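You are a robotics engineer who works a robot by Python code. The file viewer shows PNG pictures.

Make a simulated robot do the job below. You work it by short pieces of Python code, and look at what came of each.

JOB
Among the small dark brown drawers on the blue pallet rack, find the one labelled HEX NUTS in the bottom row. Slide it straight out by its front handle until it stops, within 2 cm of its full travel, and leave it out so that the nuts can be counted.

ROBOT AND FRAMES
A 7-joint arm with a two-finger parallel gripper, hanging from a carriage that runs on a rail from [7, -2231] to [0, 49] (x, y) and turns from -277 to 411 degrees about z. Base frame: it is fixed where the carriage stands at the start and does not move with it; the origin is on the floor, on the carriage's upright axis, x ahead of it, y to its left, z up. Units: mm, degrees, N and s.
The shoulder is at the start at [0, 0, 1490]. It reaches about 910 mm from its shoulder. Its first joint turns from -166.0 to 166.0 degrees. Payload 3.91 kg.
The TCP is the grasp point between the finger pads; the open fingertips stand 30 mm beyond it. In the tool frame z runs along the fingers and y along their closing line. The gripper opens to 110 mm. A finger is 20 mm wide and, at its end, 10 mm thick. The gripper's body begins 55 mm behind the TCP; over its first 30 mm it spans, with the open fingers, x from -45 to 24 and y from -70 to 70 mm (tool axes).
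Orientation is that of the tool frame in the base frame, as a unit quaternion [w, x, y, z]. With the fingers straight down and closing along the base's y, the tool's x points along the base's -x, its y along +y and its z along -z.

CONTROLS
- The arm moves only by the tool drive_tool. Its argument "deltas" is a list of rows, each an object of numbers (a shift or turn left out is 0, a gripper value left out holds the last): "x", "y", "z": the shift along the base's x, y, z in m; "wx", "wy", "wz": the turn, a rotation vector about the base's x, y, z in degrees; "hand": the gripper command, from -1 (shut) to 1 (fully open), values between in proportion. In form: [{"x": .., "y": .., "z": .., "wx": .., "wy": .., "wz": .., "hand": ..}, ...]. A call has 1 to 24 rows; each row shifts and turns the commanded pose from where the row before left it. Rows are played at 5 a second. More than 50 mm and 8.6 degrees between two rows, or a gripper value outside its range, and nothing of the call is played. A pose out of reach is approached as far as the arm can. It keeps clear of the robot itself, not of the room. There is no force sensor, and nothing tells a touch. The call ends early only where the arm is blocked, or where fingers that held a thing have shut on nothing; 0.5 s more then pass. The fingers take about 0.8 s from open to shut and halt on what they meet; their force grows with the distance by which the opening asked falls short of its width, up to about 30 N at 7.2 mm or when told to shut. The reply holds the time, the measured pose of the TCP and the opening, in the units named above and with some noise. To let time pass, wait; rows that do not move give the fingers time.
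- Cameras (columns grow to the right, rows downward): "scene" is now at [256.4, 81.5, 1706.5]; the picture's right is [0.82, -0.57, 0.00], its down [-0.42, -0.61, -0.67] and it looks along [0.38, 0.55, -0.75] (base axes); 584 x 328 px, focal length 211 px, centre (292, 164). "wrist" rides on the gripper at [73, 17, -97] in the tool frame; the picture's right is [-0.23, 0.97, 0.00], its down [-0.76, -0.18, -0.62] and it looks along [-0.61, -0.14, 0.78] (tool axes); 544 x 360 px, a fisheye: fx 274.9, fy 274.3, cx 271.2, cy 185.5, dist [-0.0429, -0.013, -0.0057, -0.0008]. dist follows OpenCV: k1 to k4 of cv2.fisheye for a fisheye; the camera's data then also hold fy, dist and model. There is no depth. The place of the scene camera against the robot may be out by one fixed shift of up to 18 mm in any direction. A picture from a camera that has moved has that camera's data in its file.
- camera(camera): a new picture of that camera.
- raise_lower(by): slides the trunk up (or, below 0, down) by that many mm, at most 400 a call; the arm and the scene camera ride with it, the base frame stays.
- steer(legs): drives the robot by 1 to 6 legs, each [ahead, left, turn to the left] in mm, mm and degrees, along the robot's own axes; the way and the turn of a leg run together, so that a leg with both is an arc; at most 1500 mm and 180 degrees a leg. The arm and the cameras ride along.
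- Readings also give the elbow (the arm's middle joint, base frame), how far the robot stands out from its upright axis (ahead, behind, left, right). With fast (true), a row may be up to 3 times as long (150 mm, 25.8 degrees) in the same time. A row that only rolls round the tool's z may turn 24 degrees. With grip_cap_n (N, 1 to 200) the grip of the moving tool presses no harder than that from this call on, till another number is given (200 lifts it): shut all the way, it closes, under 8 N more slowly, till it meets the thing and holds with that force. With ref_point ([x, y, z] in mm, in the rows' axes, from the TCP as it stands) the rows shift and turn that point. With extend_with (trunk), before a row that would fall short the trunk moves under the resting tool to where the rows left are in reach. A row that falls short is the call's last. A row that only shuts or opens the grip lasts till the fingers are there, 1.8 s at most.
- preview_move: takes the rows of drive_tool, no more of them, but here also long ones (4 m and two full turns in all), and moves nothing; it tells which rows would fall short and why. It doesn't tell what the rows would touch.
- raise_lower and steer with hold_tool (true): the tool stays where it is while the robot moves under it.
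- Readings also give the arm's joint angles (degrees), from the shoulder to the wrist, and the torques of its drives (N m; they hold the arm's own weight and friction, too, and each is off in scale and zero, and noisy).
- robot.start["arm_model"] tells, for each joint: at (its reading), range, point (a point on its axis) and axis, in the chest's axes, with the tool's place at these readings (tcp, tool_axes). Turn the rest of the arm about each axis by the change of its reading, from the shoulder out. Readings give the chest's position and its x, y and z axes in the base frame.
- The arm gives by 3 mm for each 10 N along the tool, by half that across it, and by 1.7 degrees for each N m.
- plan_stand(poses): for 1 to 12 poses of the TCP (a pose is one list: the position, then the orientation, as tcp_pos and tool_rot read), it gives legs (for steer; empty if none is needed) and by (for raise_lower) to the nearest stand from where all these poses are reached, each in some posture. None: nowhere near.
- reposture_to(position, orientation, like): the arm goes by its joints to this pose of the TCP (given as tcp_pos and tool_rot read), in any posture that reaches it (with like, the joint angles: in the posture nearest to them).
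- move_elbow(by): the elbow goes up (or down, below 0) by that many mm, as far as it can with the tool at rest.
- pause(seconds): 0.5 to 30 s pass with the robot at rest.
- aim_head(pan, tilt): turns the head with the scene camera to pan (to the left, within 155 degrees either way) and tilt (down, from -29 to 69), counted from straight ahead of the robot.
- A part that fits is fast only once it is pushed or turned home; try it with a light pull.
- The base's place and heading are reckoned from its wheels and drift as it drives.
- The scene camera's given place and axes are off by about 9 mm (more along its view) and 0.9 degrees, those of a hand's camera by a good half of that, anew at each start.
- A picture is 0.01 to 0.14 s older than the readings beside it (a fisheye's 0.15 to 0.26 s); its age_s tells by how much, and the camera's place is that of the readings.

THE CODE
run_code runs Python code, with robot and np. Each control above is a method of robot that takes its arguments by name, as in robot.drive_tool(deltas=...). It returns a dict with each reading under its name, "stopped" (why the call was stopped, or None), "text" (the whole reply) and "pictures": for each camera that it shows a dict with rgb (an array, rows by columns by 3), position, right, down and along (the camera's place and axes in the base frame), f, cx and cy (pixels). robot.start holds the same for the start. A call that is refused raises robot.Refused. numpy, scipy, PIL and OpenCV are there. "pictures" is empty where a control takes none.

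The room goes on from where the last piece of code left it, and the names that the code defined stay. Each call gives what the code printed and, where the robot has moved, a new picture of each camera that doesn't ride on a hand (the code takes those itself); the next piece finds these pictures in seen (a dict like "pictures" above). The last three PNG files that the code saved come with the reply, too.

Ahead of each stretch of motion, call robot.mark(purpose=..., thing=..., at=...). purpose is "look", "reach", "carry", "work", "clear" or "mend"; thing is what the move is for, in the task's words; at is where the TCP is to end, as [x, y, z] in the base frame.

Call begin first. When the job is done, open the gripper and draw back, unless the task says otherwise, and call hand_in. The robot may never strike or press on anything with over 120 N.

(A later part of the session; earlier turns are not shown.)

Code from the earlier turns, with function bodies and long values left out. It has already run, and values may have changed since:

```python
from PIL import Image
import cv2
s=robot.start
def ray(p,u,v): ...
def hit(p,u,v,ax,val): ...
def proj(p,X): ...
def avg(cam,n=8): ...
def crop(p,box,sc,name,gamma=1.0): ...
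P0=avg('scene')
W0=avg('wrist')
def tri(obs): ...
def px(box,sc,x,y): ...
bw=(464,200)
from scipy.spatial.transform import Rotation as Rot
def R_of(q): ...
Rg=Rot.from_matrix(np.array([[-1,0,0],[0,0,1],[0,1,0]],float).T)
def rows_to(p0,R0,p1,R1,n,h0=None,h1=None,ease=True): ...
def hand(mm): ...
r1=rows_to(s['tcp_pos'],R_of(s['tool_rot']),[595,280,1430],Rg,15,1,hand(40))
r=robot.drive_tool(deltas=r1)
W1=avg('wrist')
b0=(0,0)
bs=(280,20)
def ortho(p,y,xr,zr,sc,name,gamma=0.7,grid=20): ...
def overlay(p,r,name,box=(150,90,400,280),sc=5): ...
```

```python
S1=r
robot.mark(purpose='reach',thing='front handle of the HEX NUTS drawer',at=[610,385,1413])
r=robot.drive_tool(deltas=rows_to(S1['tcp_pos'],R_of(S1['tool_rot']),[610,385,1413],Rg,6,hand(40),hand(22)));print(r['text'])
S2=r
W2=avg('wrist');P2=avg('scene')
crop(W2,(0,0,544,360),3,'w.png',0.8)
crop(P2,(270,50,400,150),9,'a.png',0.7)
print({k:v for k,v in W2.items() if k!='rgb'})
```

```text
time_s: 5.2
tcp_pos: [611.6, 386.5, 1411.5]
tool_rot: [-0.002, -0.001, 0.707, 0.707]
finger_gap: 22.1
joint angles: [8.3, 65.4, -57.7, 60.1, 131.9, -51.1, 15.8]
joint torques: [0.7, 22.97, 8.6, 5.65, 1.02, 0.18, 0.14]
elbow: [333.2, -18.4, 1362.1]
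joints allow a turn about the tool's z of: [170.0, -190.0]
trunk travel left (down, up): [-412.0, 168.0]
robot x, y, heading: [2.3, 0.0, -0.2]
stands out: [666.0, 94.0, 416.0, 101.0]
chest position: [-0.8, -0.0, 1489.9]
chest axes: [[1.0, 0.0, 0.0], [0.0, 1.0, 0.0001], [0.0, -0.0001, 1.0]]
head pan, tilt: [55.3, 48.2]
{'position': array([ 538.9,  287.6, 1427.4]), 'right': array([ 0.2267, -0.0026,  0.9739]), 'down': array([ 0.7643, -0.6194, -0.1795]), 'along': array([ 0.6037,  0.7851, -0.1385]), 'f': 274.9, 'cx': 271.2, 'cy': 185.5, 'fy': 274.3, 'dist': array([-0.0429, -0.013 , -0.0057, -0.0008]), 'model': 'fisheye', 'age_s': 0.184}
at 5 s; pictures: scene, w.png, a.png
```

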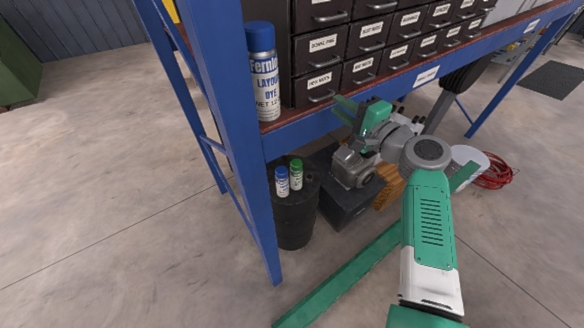

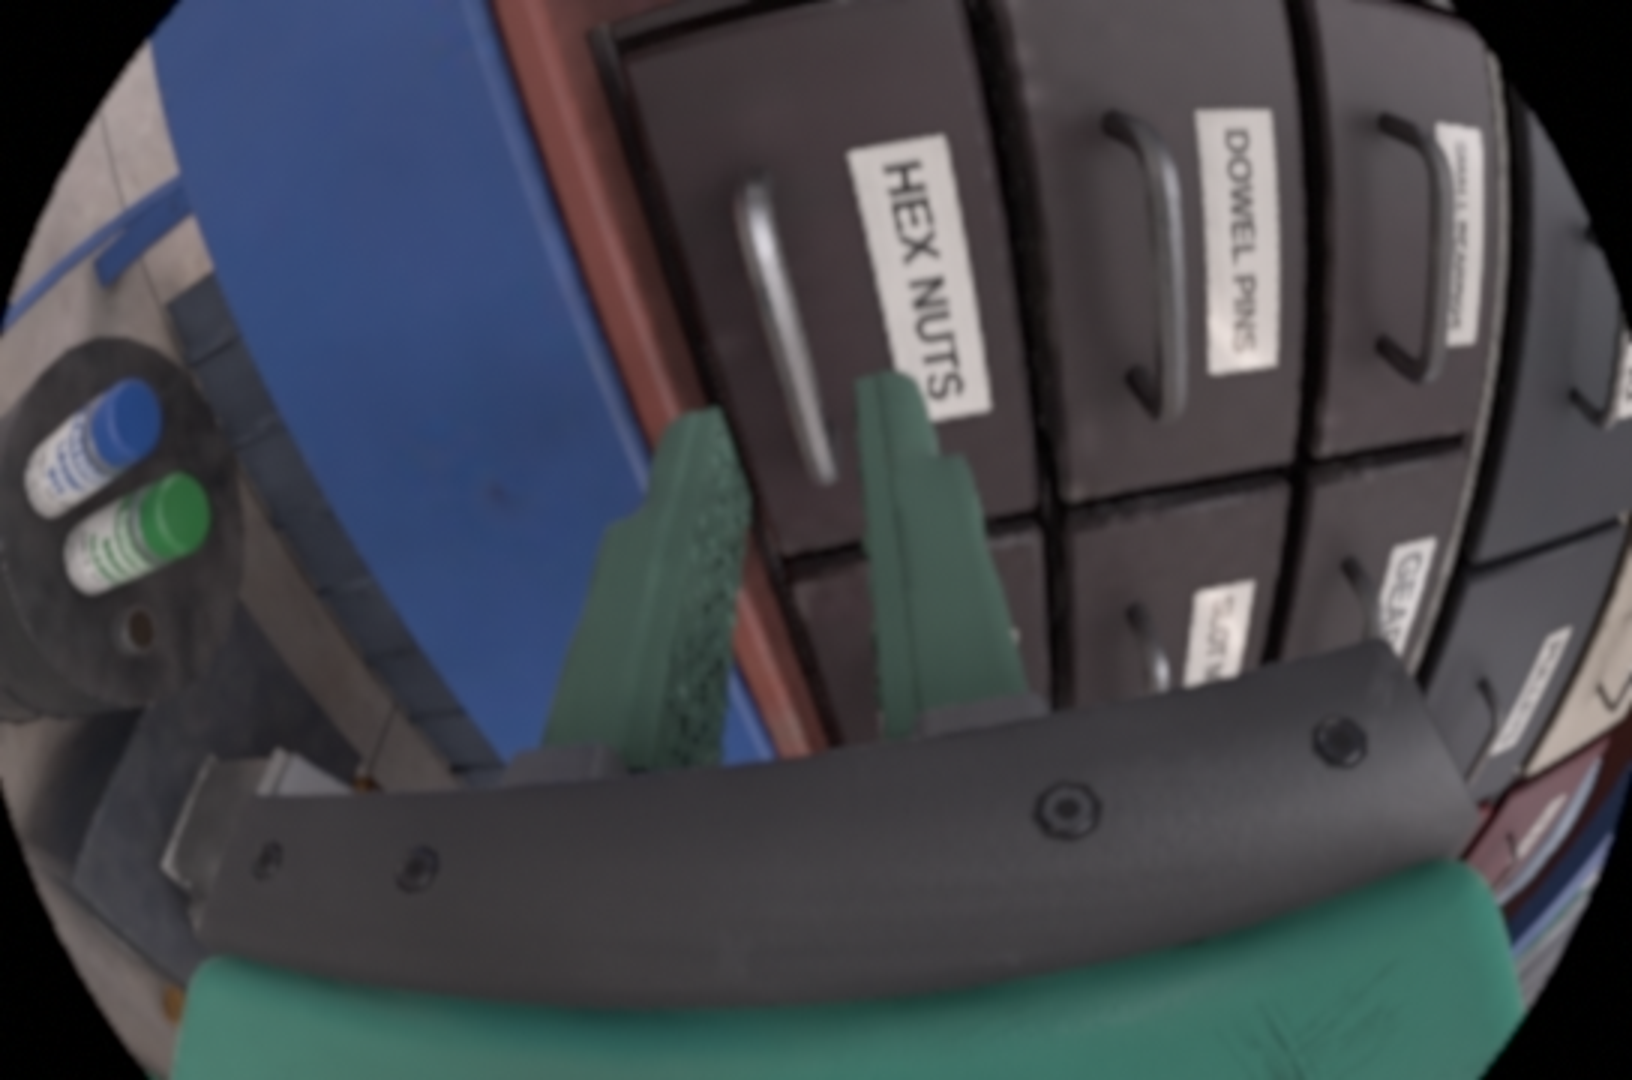

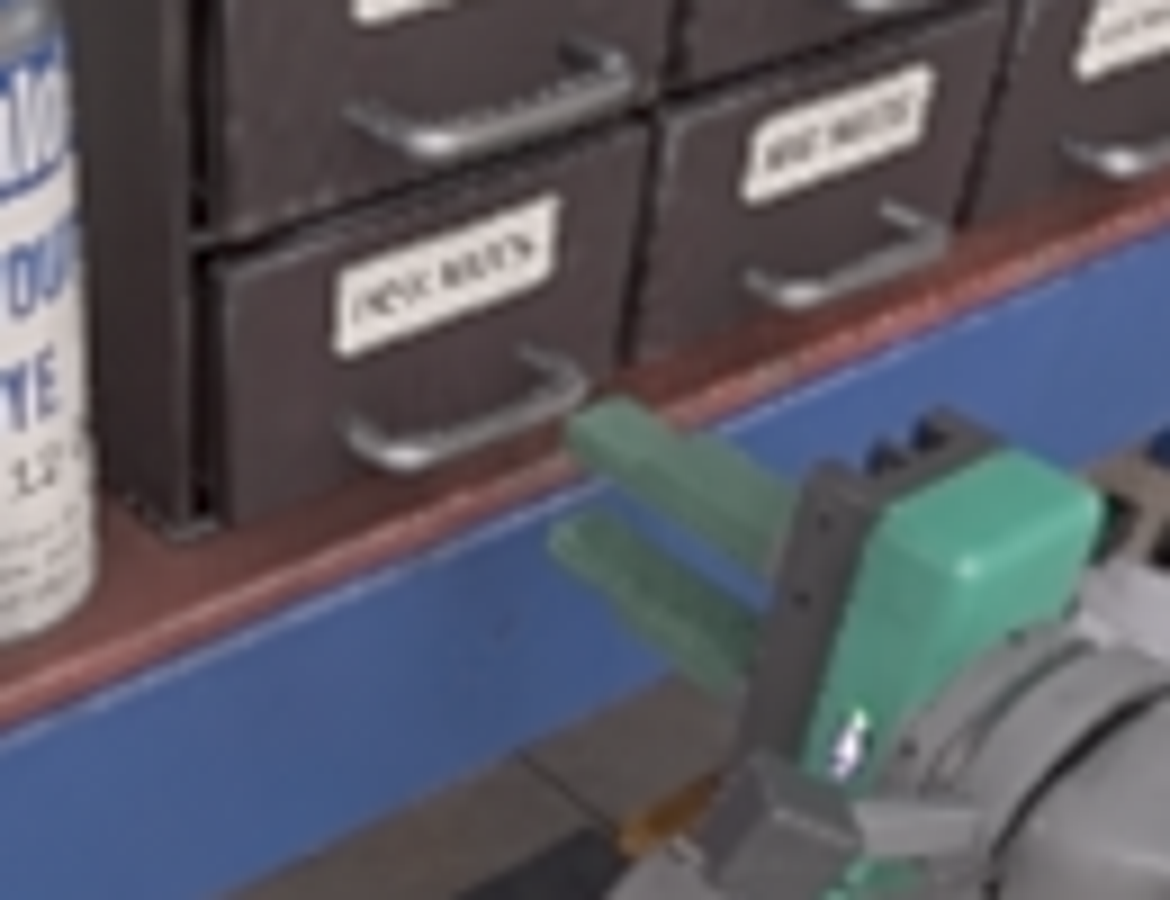

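```python
from scipy.optimize import least_squares
b2=(270,50)
pts={'labTL':[(W1,px(b0,3,860,146)),(W2,px(b0,3,945,133)),(P0,px(bs,10,275,605))],
'labTR':[(W1,px(b0,3,901,330)),(W2,px(b0,3,992,411)),(P0,px(bs,10,517,515))],
'labBL':[(W1,px(b0,3,796,159)),(W2,px(b0,3,846,151)),(P0,px(bs,10,273,702))],
'dowTL':[(W1,px(b0,3,1091,113)),(W2,px(b0,3,1271,109)),(P0,px(bs,10,295,210))],
'dowTR':[(W1,px(b0,3,1113,297)),(W2,px(b0,3,1278,367)),(P0,px(bs,10,573,133))],
'dowBR':[(W1,px(b0,3,1060,304)),(W2,px(b0,3,1208,377)),(P0,px(bs,10,560,248))],
'dowBL':[(W1,px(b0,3,1033,120)),(W2,px(b0,3,1195,110)),(P0,px(bs,10,295,333))],
'slotTL':[(W1,px(b0,3,1120,465)),(W2,px(b0,3,1256,578)),(P0,px(bs,10,815,68))],
'slotBL':[(W1,px(b0,3,1072,474)),(W2,px(b0,3,1194,590)),(P0,px(bs,10,797,185))],
'slotTR':[(W1,px(b0,3,1121,593)),(P0,px(bs,10,1035,13))],
'dowpostL':[(W1,px(b0,3,974,135)),(W2,px(b0,3,1112,123)),(P0,px(bs,10,297,428))],
'dowpostR':[(W1,px(b0,3,1003,310)),(W2,px(b0,3,1137,378)),(P0,px(bs,10,535,355))],
'dowbarR':[(W1,px(b0,3,1017,320)),(W2,px(b0,3,1171,410)),(P0,px(bs,10,592,388))],
'barR':[(W1,px(b0,3,783,368)),(W2,px(b0,3,826,474)),(P0,px(bs,10,540,732))],
'beam1':[(W0,px(bw,8,345,345)),(P0,px((390,10),10,228,783))],
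'beam2':[(W0,px(bw,8,400,442)),(P0,px((390,10),10,280,642))],
'beam3':[(W0,px(bw,8,265,642)),(P0,px((390,10),10,502,547))],
'spot':[(W1,px(b0,3,562,386)),(W2,px(b0,3,494,491)),(P2,px(b2,9,505,628))],
'bung':[(W1,px(b0,3,190,572)),(W2,px(b0,3,140,630)),(P0,px(b0,3,927,529)),(W0,px(b0,2,962,163))],
'lab5':[(W0,px(bw,8,500,640)),(P0,px((390,10),10,385,310))],
}
def tp(S,v): return R_of(S['tool_rot']).apply(v)+np.array(S['tcp_pos'])
def adj(p,c):
    M=np.stack([p['right'],p['down'],p['along']],1);q=dict(p)
    q['position']=np.array(p['position'])+M@c[:3];N=M@Rot.from_rotvec(np.radians(c[3:])).as_matrix()
    q['right'],q['down'],q['along']=N.T;return q
names=list(pts)
def res(x):
    cw,cs,e,ez=x[:6],x[6:12],x[12],x[13];X=x[14:].reshape(-1,3);o=[]
    A=lambda p:adj(p,cw if p.get('model') else cs)
    for n,Xi in zip(names,X):
        for p,uv in pts[n]: o+=list((proj(A(p),Xi)[0]-uv)/0.5)
    for p,S,sy,xx,uv in [(W1,S1,-1,10,px(b0,3,667,421)),(W1,S1,1,10,px(b0,3,908,369)),(W2,S2,-1,10,px(b0,3,720,406)),(W2,S2,1,10,px(b0,3,857,379)),(W2,S2,-1,-10,px(b0,3,752,500)),(W1,S1,-1,-10,px(b0,3,702,512)),
                      (W0,s,-1,10,px(b0,2,328,310)),(W0,s,1,10,px(b0,2,746,224)),(W0,s,-1,-10,px(b0,2,357,362)),
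                      (P2,S2,-1,10,px(b2,9,552,528)),(P2,S2,-1,-10,px(b2,9,603,507)),(P2,S2,1,10,px(b2,9,565,445))]:
        o+=list((proj(A(p),tp(S,[xx,sy*(S['finger_gap']/2+e),30+ez]))[0]-uv)/0.8)
    o+=list(cw[:3]/4)+list(cw[3:]/0.5)+list(cs[:3]/10)+list(cs[3:]/0.8)+[e/0.7,ez/0.7]
    return np.array(o)
X0=[tri([(p,*uv) for p,uv in pts[n]])[0] for n in names]
f=least_squares(res,np.r_[np.zeros(14),np.ravel(X0)],loss='soft_l1')
print(f.x[:14].round(2),np.sqrt(np.mean(f.fun**2)))
for n,Xi in zip(names,f.x[14:].reshape(-1,3)):print(n,Xi.round(1))
CW,CS=f.x[:6],f.x[6:12]
yf=f.x[14:].reshape(-1,3)[:7,1].mean();print(yf)
ortho(adj(W2,CW),yf,(520,720),(1350,1550),5,'a.png')
ortho(adj(P0,CS),yf,(500,1500),(1300,1650),1.6,'b.png',grid=50)
```

```text
[  5.71   2.02   1.38   0.96  -0.88   0.24   6.09 -18.15   4.29  -1.2
  -1.43   0.32   1.77  -0.63] 1.1725454099898855
labTL [ 573.2  484.4 1454.8]
labTR [ 651.   485.4 1454. ]
labBL [ 572.6  482.3 1431. ]
dowTL [ 573.9  483.3 1543.2]
dowTR [ 651.5  484.1 1542.4]
dowBR [ 651.3  484.  1518.7]
dowBL [ 573.7  481.5 1519.2]
slotTL [ 732.7  485.  1540.7]
slotBL [ 732.   484.3 1516.3]
slotTR [ 809.   482.8 1539.4]
dowpostL [ 576.3  483.7 1496.6]
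dowpostR [ 648.   483.  1495.7]
dowbarR [ 644.6  458.5 1496.7]
barR [ 644.4  458.1 1408.8]
beam1 [1101.2  477.9 1258.4]
beam2 [1102.1  482.1 1314.5]
beam3 [1265.3  487.9 1305.4]
spot [ 630.8  463.8 1320.8]
bung [780.  703.7 680.9]
lab5 [1110.7  499.7 1424.1]
483.5494880058755
at 5 s; pictures: a.png, b.png
```

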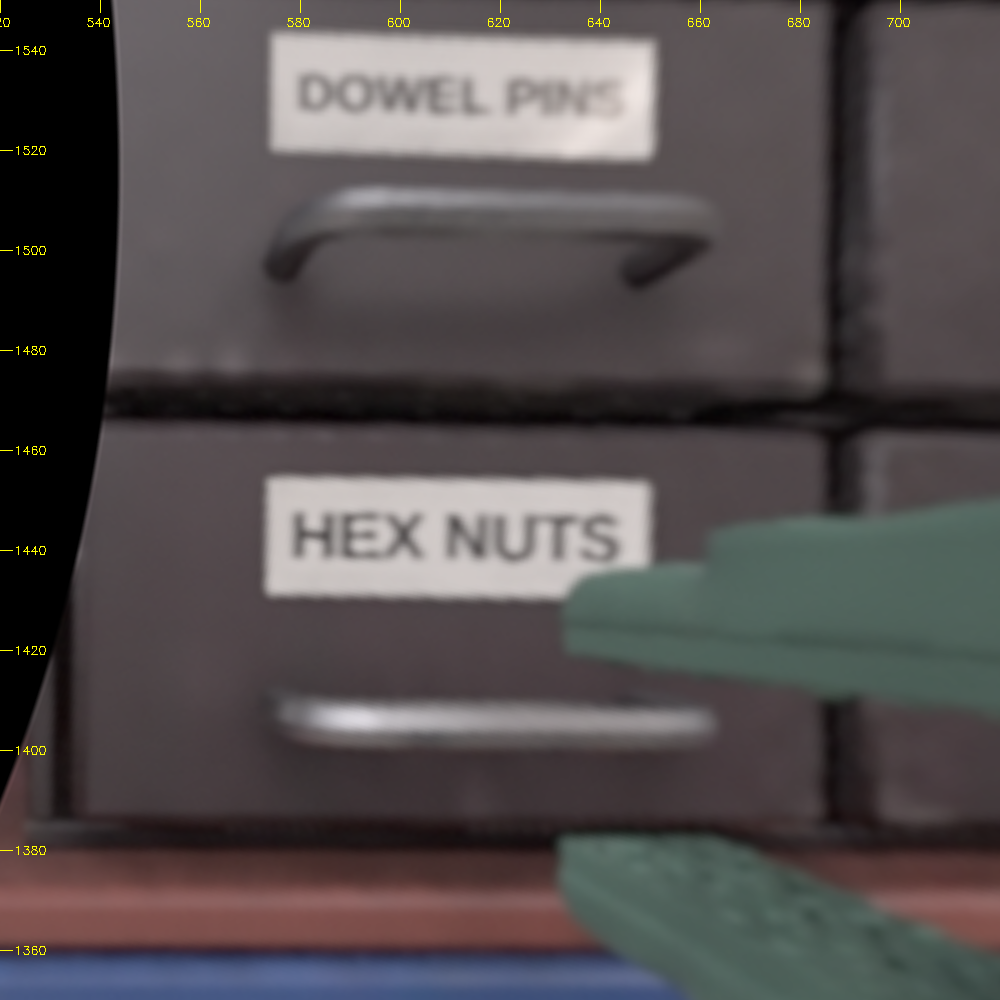

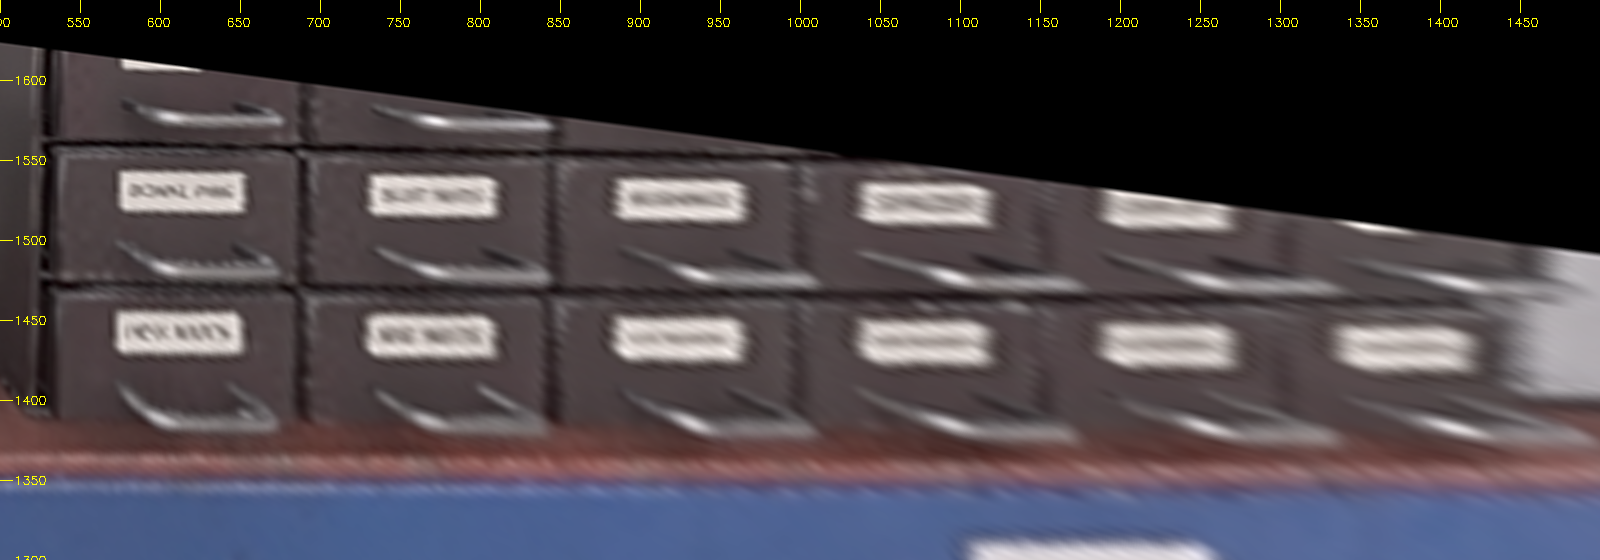

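```python
robot.mark(purpose='reach',thing='front handle of the HEX NUTS drawer',at=[612,442,1410])
rows=rows_to(S2['tcp_pos'],Rg,[612,442,1410],Rg,5)
r=robot.drive_tool(deltas=rows+[dict(hand=-1)]);print(r['text'])
S3=r
W3=avg('wrist');P3=avg('scene')
crop(W3,(0,0,544,360),3,'w.png',0.8)
crop(P3,(270,50,400,150),9,'a.png',0.7)
crop(P3,(130,0,310,120),7,'b.png',0.6)
for uv in[(176,5),(181,20)]:print(hit(adj(P0,CS),*uv,0,526))
```

```text
time_s: 7.1
tcp_pos: [613.6, 441.0, 1409.7]
tool_rot: [-0.001, -0.001, 0.707, 0.707]
finger_gap: 7.3
joint angles: [-0.1, 67.2, -55.0, 52.0, 131.5, -49.9, 13.4]
joint torques: [0.09, 25.63, 8.72, 6.43, 1.37, 0.04, 0.03]
elbow: [335.5, 32.4, 1372.6]
joints allow a turn about the tool's z of: [170.0, -190.0]
trunk travel left (down, up): [-412.0, 168.0]
robot x, y, heading: [2.3, 0.0, -0.2]
stands out: [666.0, 94.0, 470.0, 94.0]
chest position: [-0.9, -0.1, 1489.9]
chest axes: [[1.0, 0.0, -0.0001], [0.0, 1.0, -0.0001], [0.0001, 0.0001, 1.0]]
head pan, tilt: [55.3, 48.2]
[ 526.         1609.9487463  1420.00694276]
[ 526.         1622.3102969  1347.64936791]
at 7 s; pictures: scene, w.png, a.png, b.png
```

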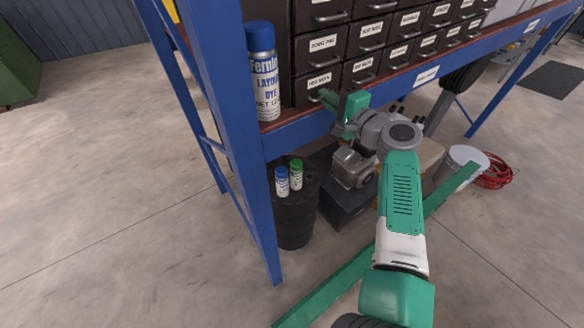

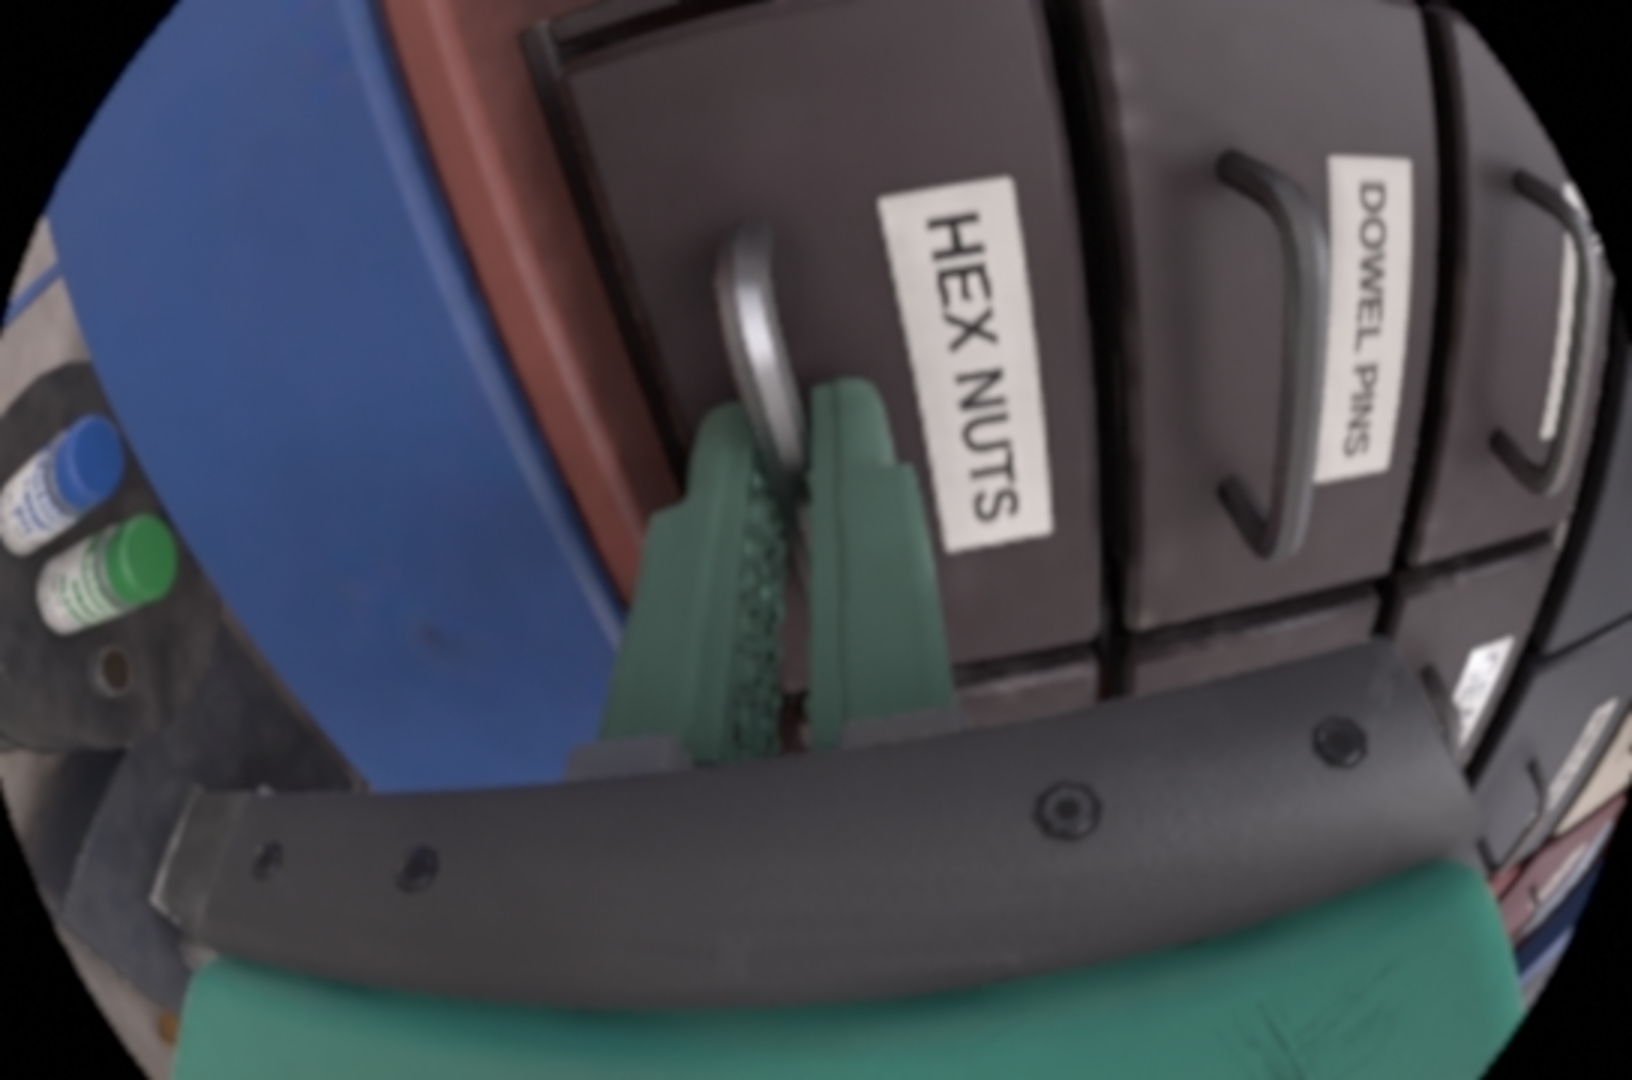

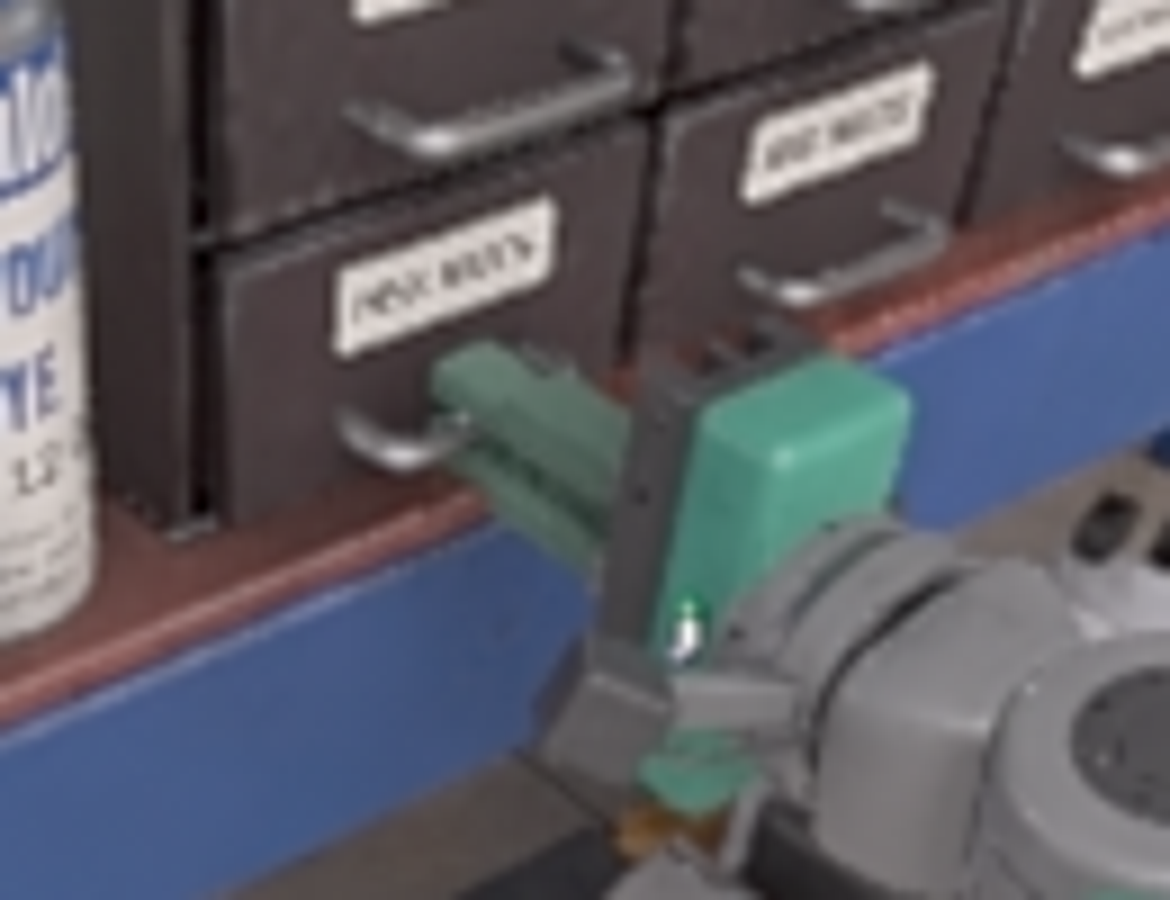

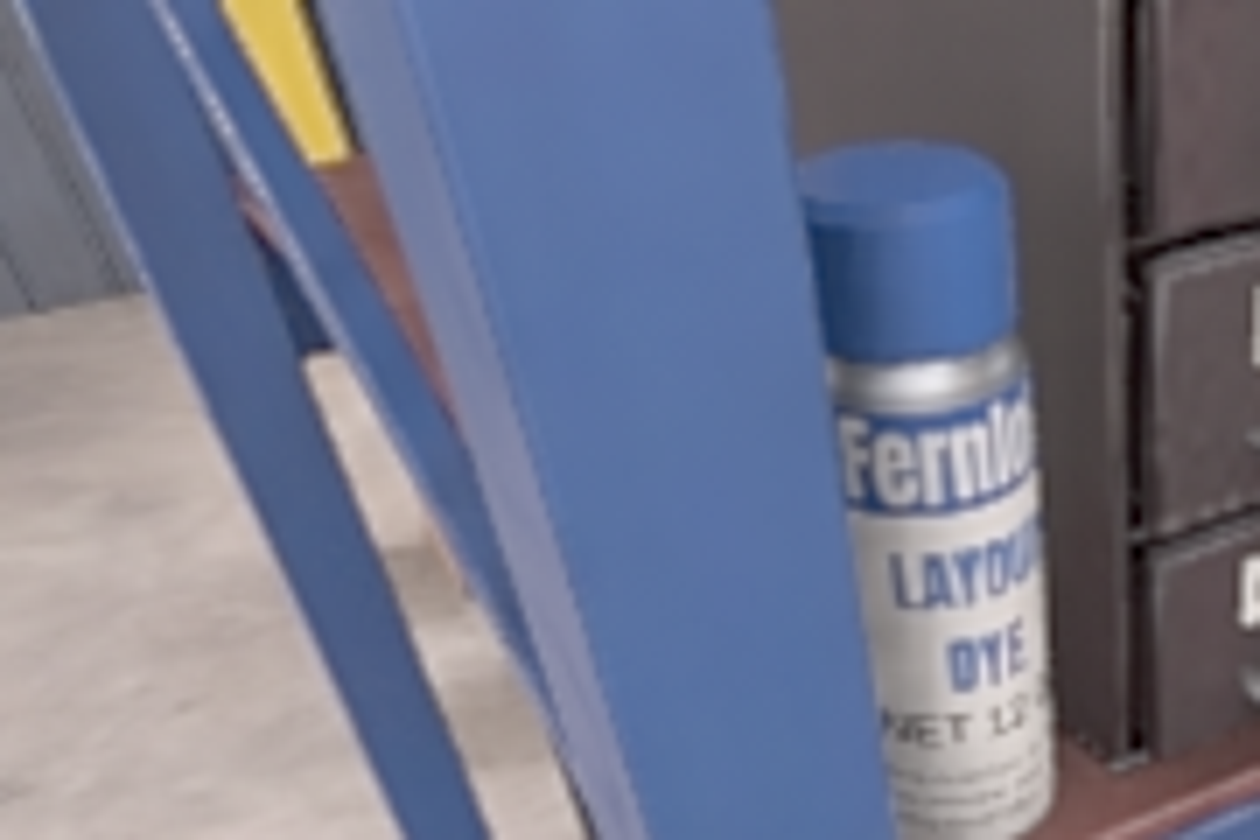

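```python
print(hit(adj(P0,CS),241,3,0,526))
robot.mark(purpose='work',thing='HEX NUTS drawer',at=[613,311,1410])
def pull(steps): return robot.drive_tool(deltas=[dict(x=0.003*d/1000,y=-d/1000) for d in steps])
r=pull([5,10,15,16,16,16,16,14,12,10]);print(r['text'])
S4=r;cmd=130
W4=avg('wrist',4);P4=avg('scene',4)
crop(W4,(0,0,544,360),3,'w.png',0.8)
crop(P4,(260,40,440,190),7,'a.png',0.7)
```

```text
[ 526.          704.96027274 1578.54431676]
time_s: 9.5
tcp_pos: [613.5, 309.1, 1410.0]
tool_rot: [-0.001, 0.0, 0.707, 0.708]
finger_gap: 7.3
joint angles: [17.6, 62.9, -57.9, 66.1, 131.2, -55.9, 17.4]
joint torques: [-0.69, 22.96, 8.46, 7.08, 1.49, -0.51, 0.1]
elbow: [319.8, -66.7, 1345.6]
joints allow a turn about the tool's z of: [170.0, -190.0]
trunk travel left (down, up): [-412.0, 168.0]
robot x, y, heading: [2.3, 0.0, -0.2]
stands out: [667.0, 94.0, 340.0, 153.0]
chest position: [0.4, -0.2, 1490.8]
chest axes: [[1.0, -0.0001, 0.0002], [0.0001, 1.0, 0.0], [-0.0002, 0.0, 1.0]]
head pan, tilt: [55.3, 48.2]
at 10 s; pictures: scene, w.png, a.png
```

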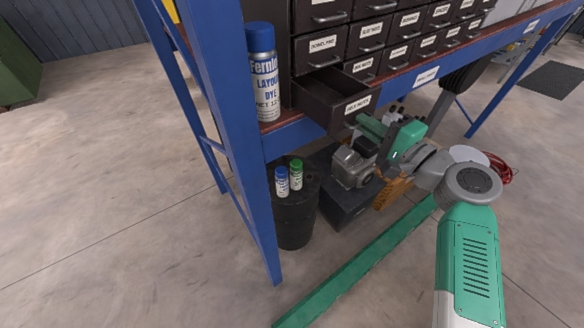

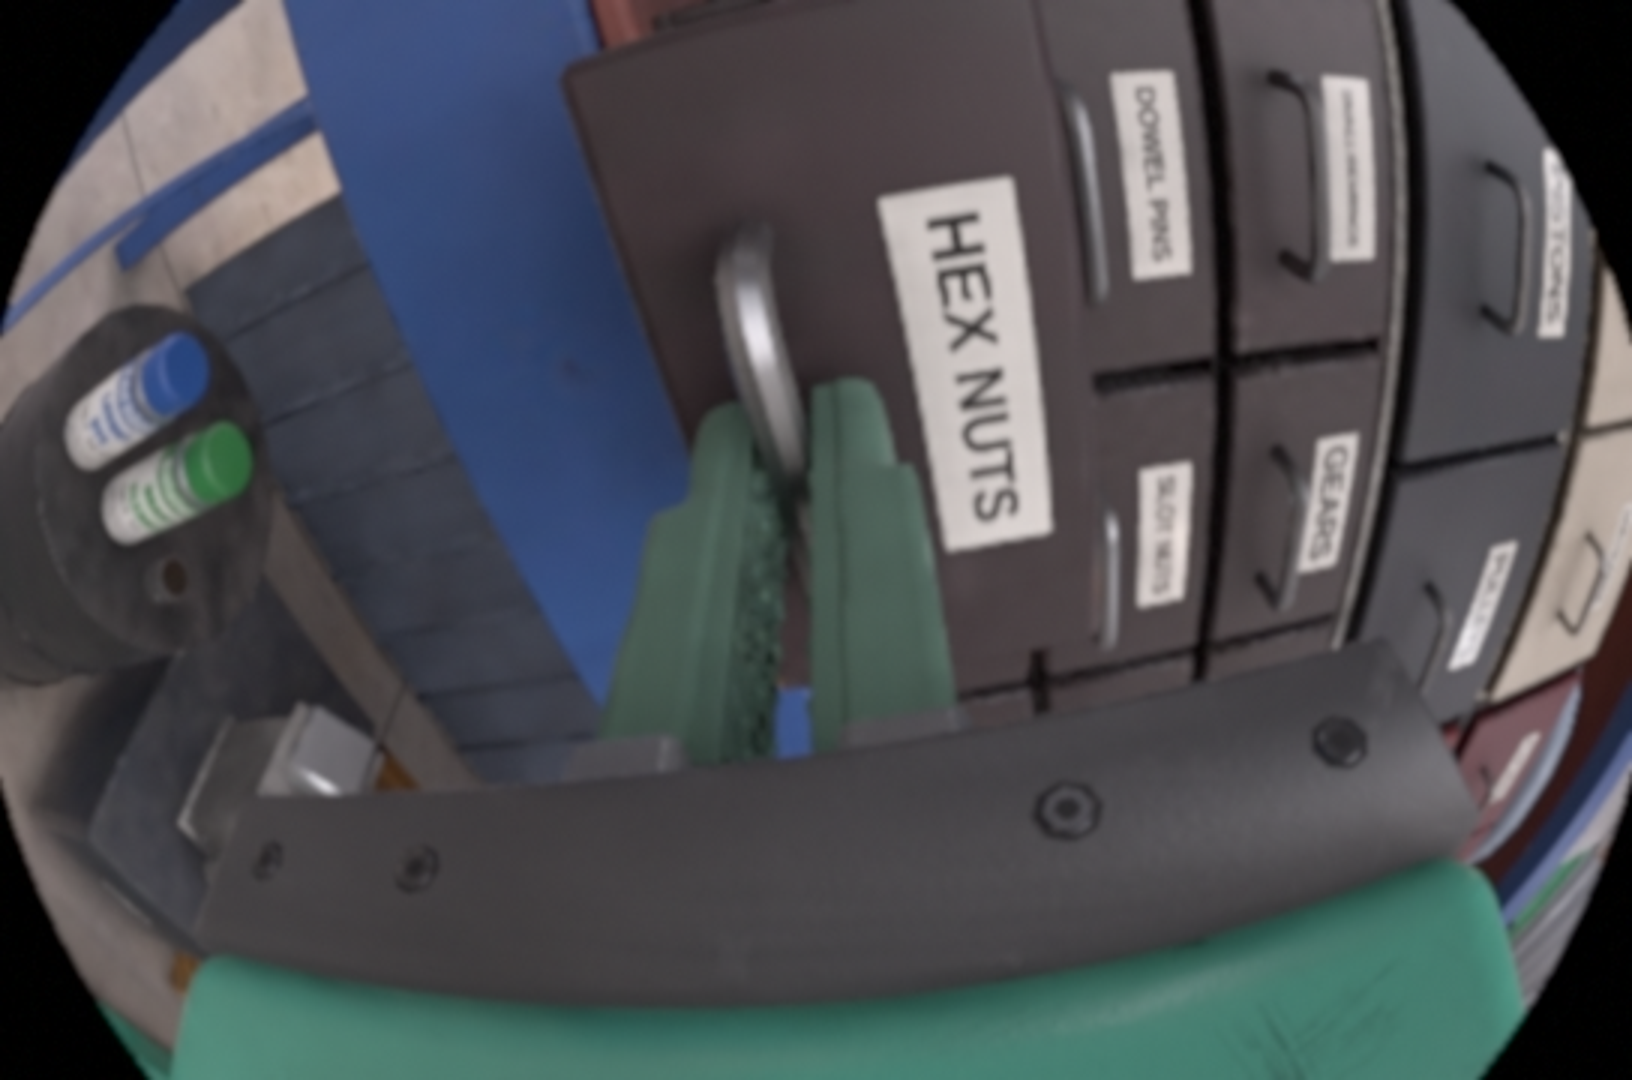

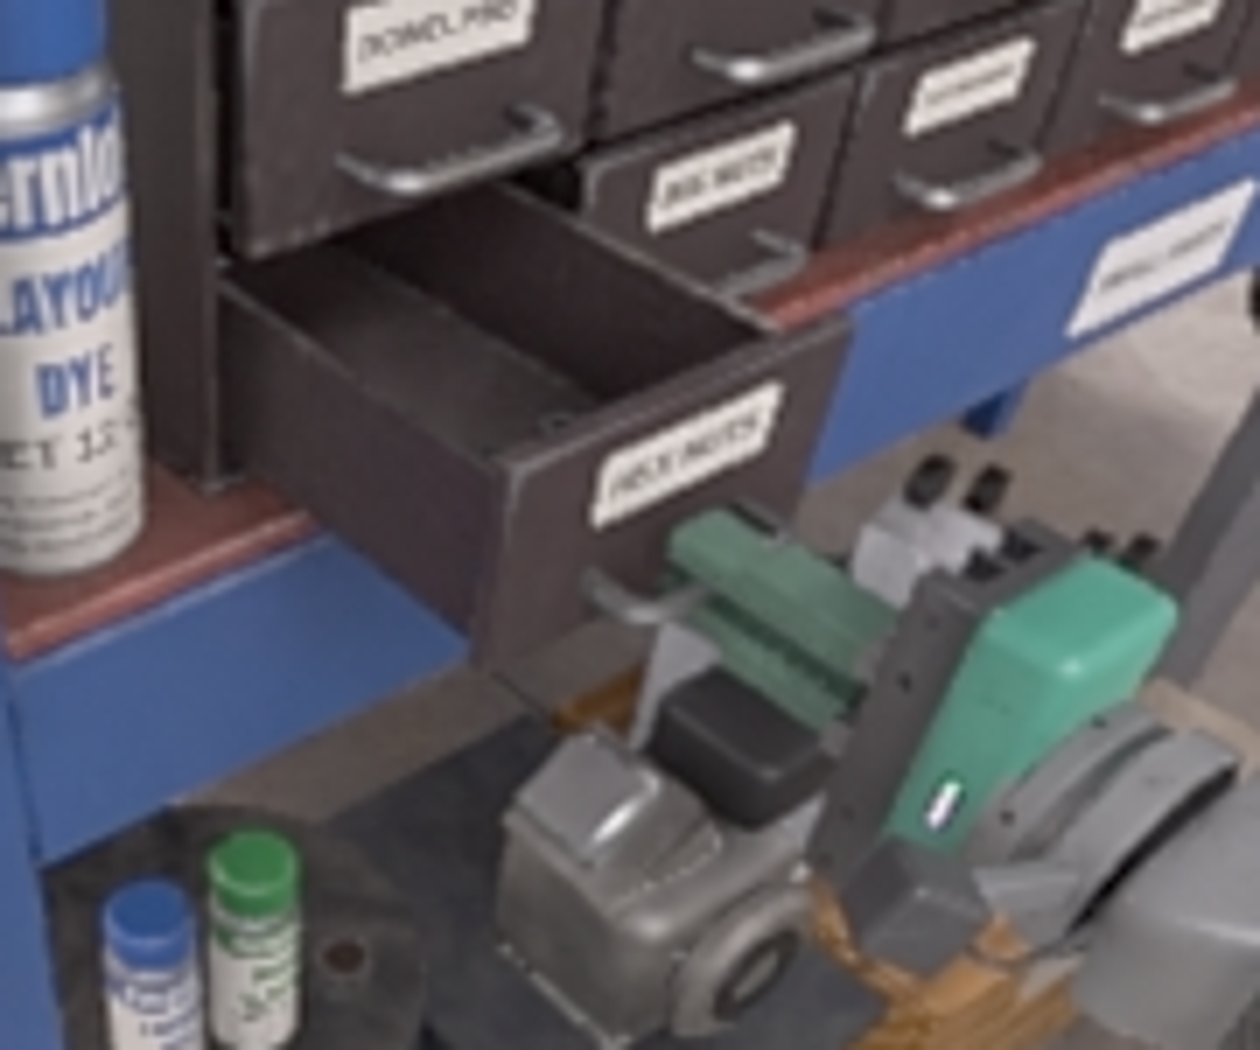

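```python
robot.mark(purpose='work',thing='HEX NUTS drawer',at=[614,215,1410])
for i in range(9):
    r=pull([12]);cmd+=12
    lag=r['tcp_pos'][1]-(440.5-cmd)
    print(cmd,r['time_s'],r['tcp_pos'],round(lag,1),r['finger_gap'],r['joint torques'],r['stopped'])
    if r['stopped'] or lag>3 or abs(r['joint torques'][0])>5 or r['finger_gap']<5: break
S5=r
W5=avg('wrist',2);P5=avg('scene',2)
crop(W5,(0,0,544,360),3,'w.png',0.8)
crop(P5,(260,40,480,220),6,'a.png',0.6)
```

```text
142 10.1 [612.7, 298.5, 1410.6] 0.0 7.3 [-0.46, 22.41, 8.22, 7.17, 1.54, -0.6, 0.15] None
154 10.6 [612.6, 285.9, 1409.4] -0.6 7.3 [-2.3, 22.27, 7.92, 7.86, 1.75, -1.07, 0.11] None
166 11.1 [613.2, 273.0, 1409.0] -1.5 7.3 [-1.12, 23.48, 9.58, 8.17, 2.14, -0.77, 0.03] None
178 11.8 [614.0, 261.0, 1408.8] -1.5 7.3 [0.13, 23.2, 9.68, 8.25, 2.1, -0.8, 0.13] None
190 12.4 [613.3, 249.9, 1409.9] -0.6 7.3 [-0.46, 22.71, 8.86, 6.23, 1.53, -0.63, 0.1] None
202 13.0 [613.8, 237.8, 1409.9] -0.7 7.3 [-0.39, 23.2, 9.42, 8.42, 2.09, -0.54, 0.14] None
214 13.6 [614.4, 225.0, 1409.5] -1.5 7.3 [-0.67, 23.27, 9.76, 8.4, 2.33, -0.9, 0.13] None
226 14.2 [613.9, 214.8, 1409.8] 0.3 7.3 [-0.6, 23.09, 9.86, 7.91, 2.31, -0.74, 0.08] None
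238 14.7 [612.7, 201.2, 1409.3] -1.3 7.3 [-1.25, 22.71, 8.58, 7.72, 1.8, -1.21, 0.1] None
at 15 s; pictures: scene, w.png, a.png
```

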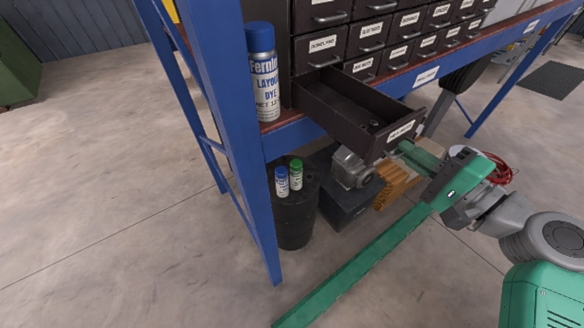

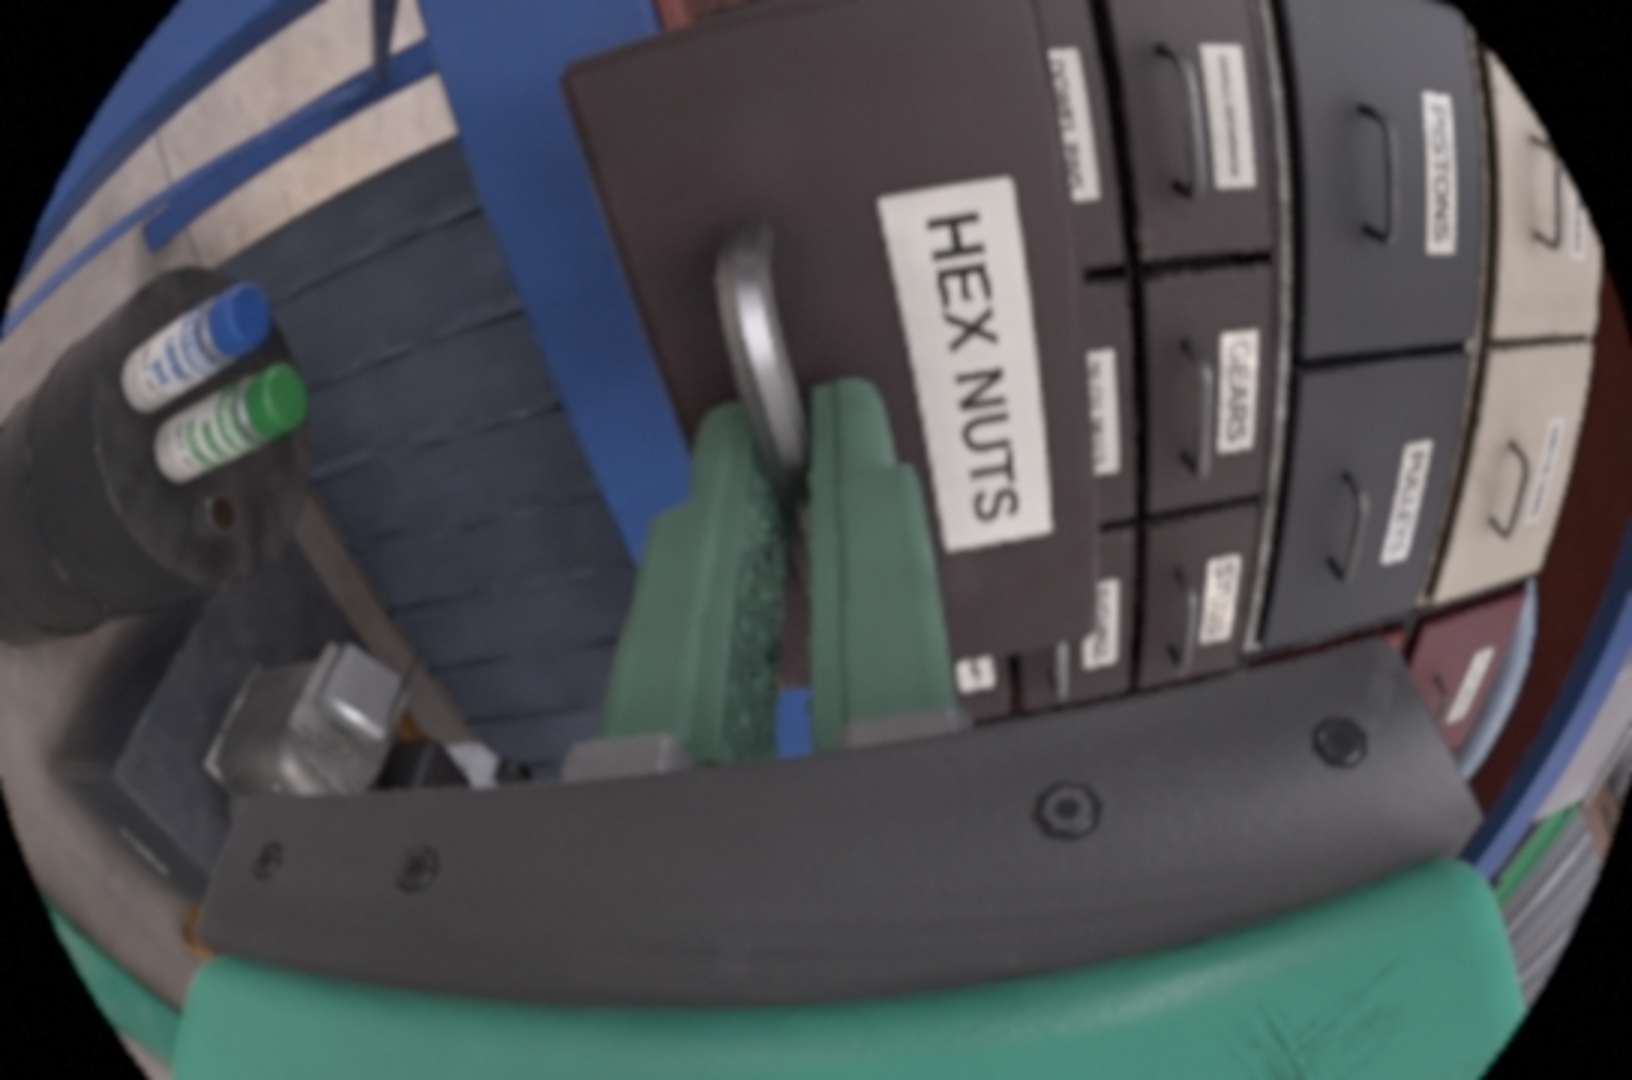

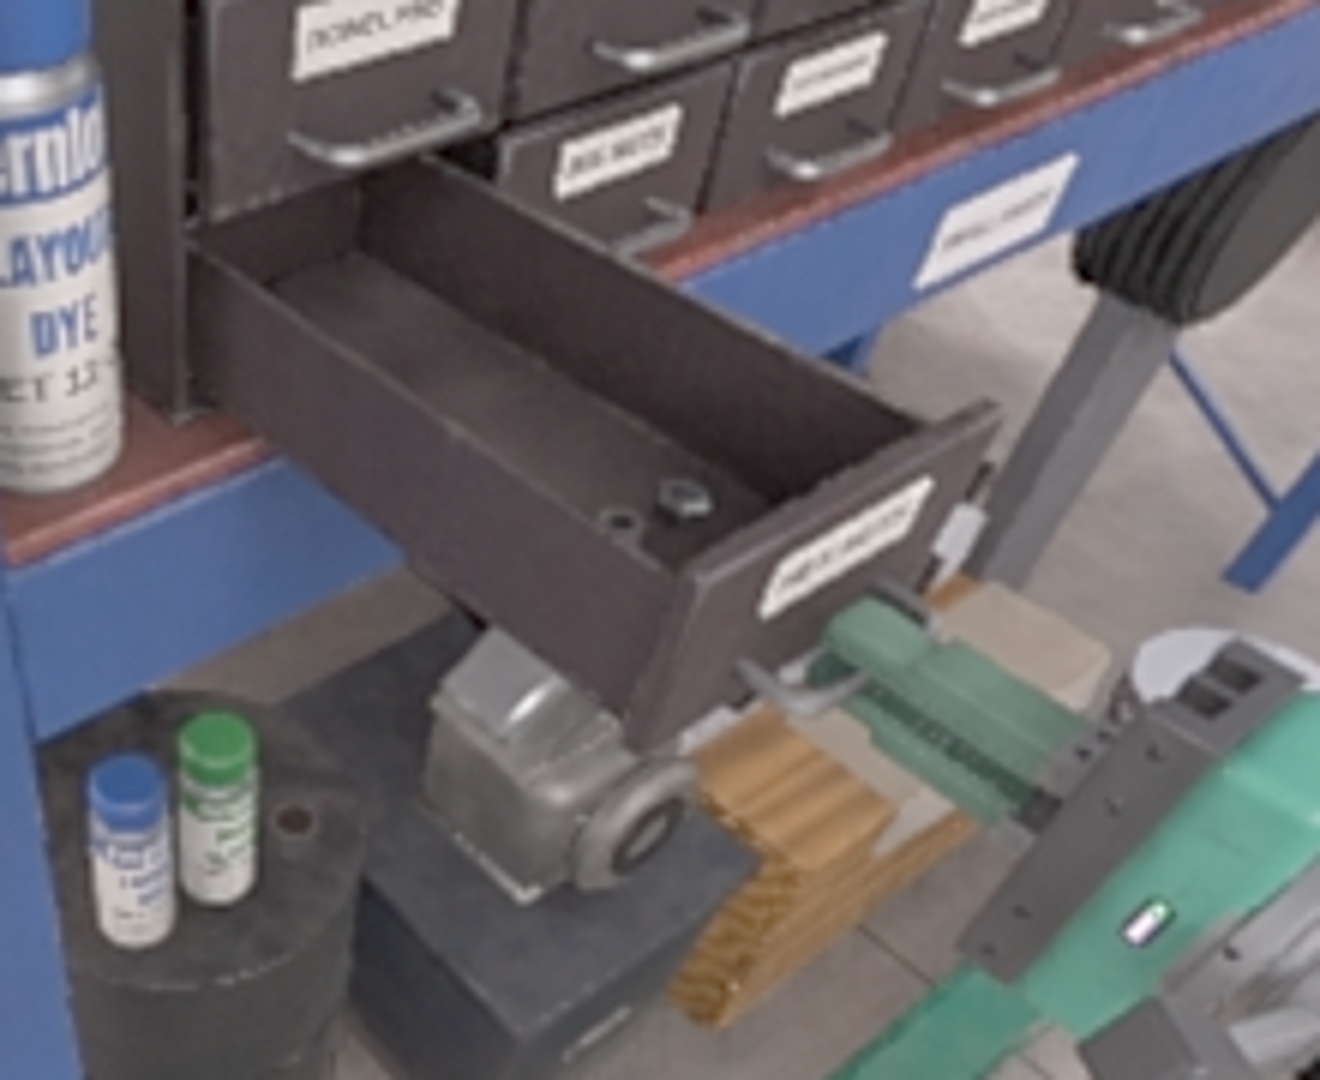

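```python
A=adj(P5,CS);uv=px((260,40),6,355,250)
print(hit(A,*uv,2,1389),hit(A,*uv,0,684))
print(hit(A,*px((260,40),6,695,580),2,1466))
```

```text
[ 674.61352382  557.70667366 1389.        ] [ 684.          568.54903443 1381.39458515]
[ 540.16964345  242.08792567 1466.        ]
at 15 s; pictures: none, as the robot has not moved
```

```python
robot.mark(purpose='work',thing='HEX NUTS drawer',at=[614,175,1410])
for i in range(5):
    r=pull([10]);cmd+=10
    lag=r['tcp_pos'][1]-(440.5-cmd)
    print(cmd,r['time_s'],r['tcp_pos'],round(lag,1),r['finger_gap'],r['joint torques'],r['stopped'])
    if r['stopped'] or lag>3 or abs(r['joint torques'][0])>5 or r['finger_gap']<5: break
S6=r
W6=avg('wrist',2);P6=avg('scene',2)
crop(W6,(0,0,544,360),3,'w.png',0.8)
crop(P6,(260,40,480,220),6,'a.png',0.6)
```

```text
248 15.4 [612.4, 198.8, 1409.9] 6.3 7.3 [7.55, 23.85, 12.66, 5.03, 2.38, -1.31, 0.05] None
at 15 s; pictures: scene, w.png, a.png
```

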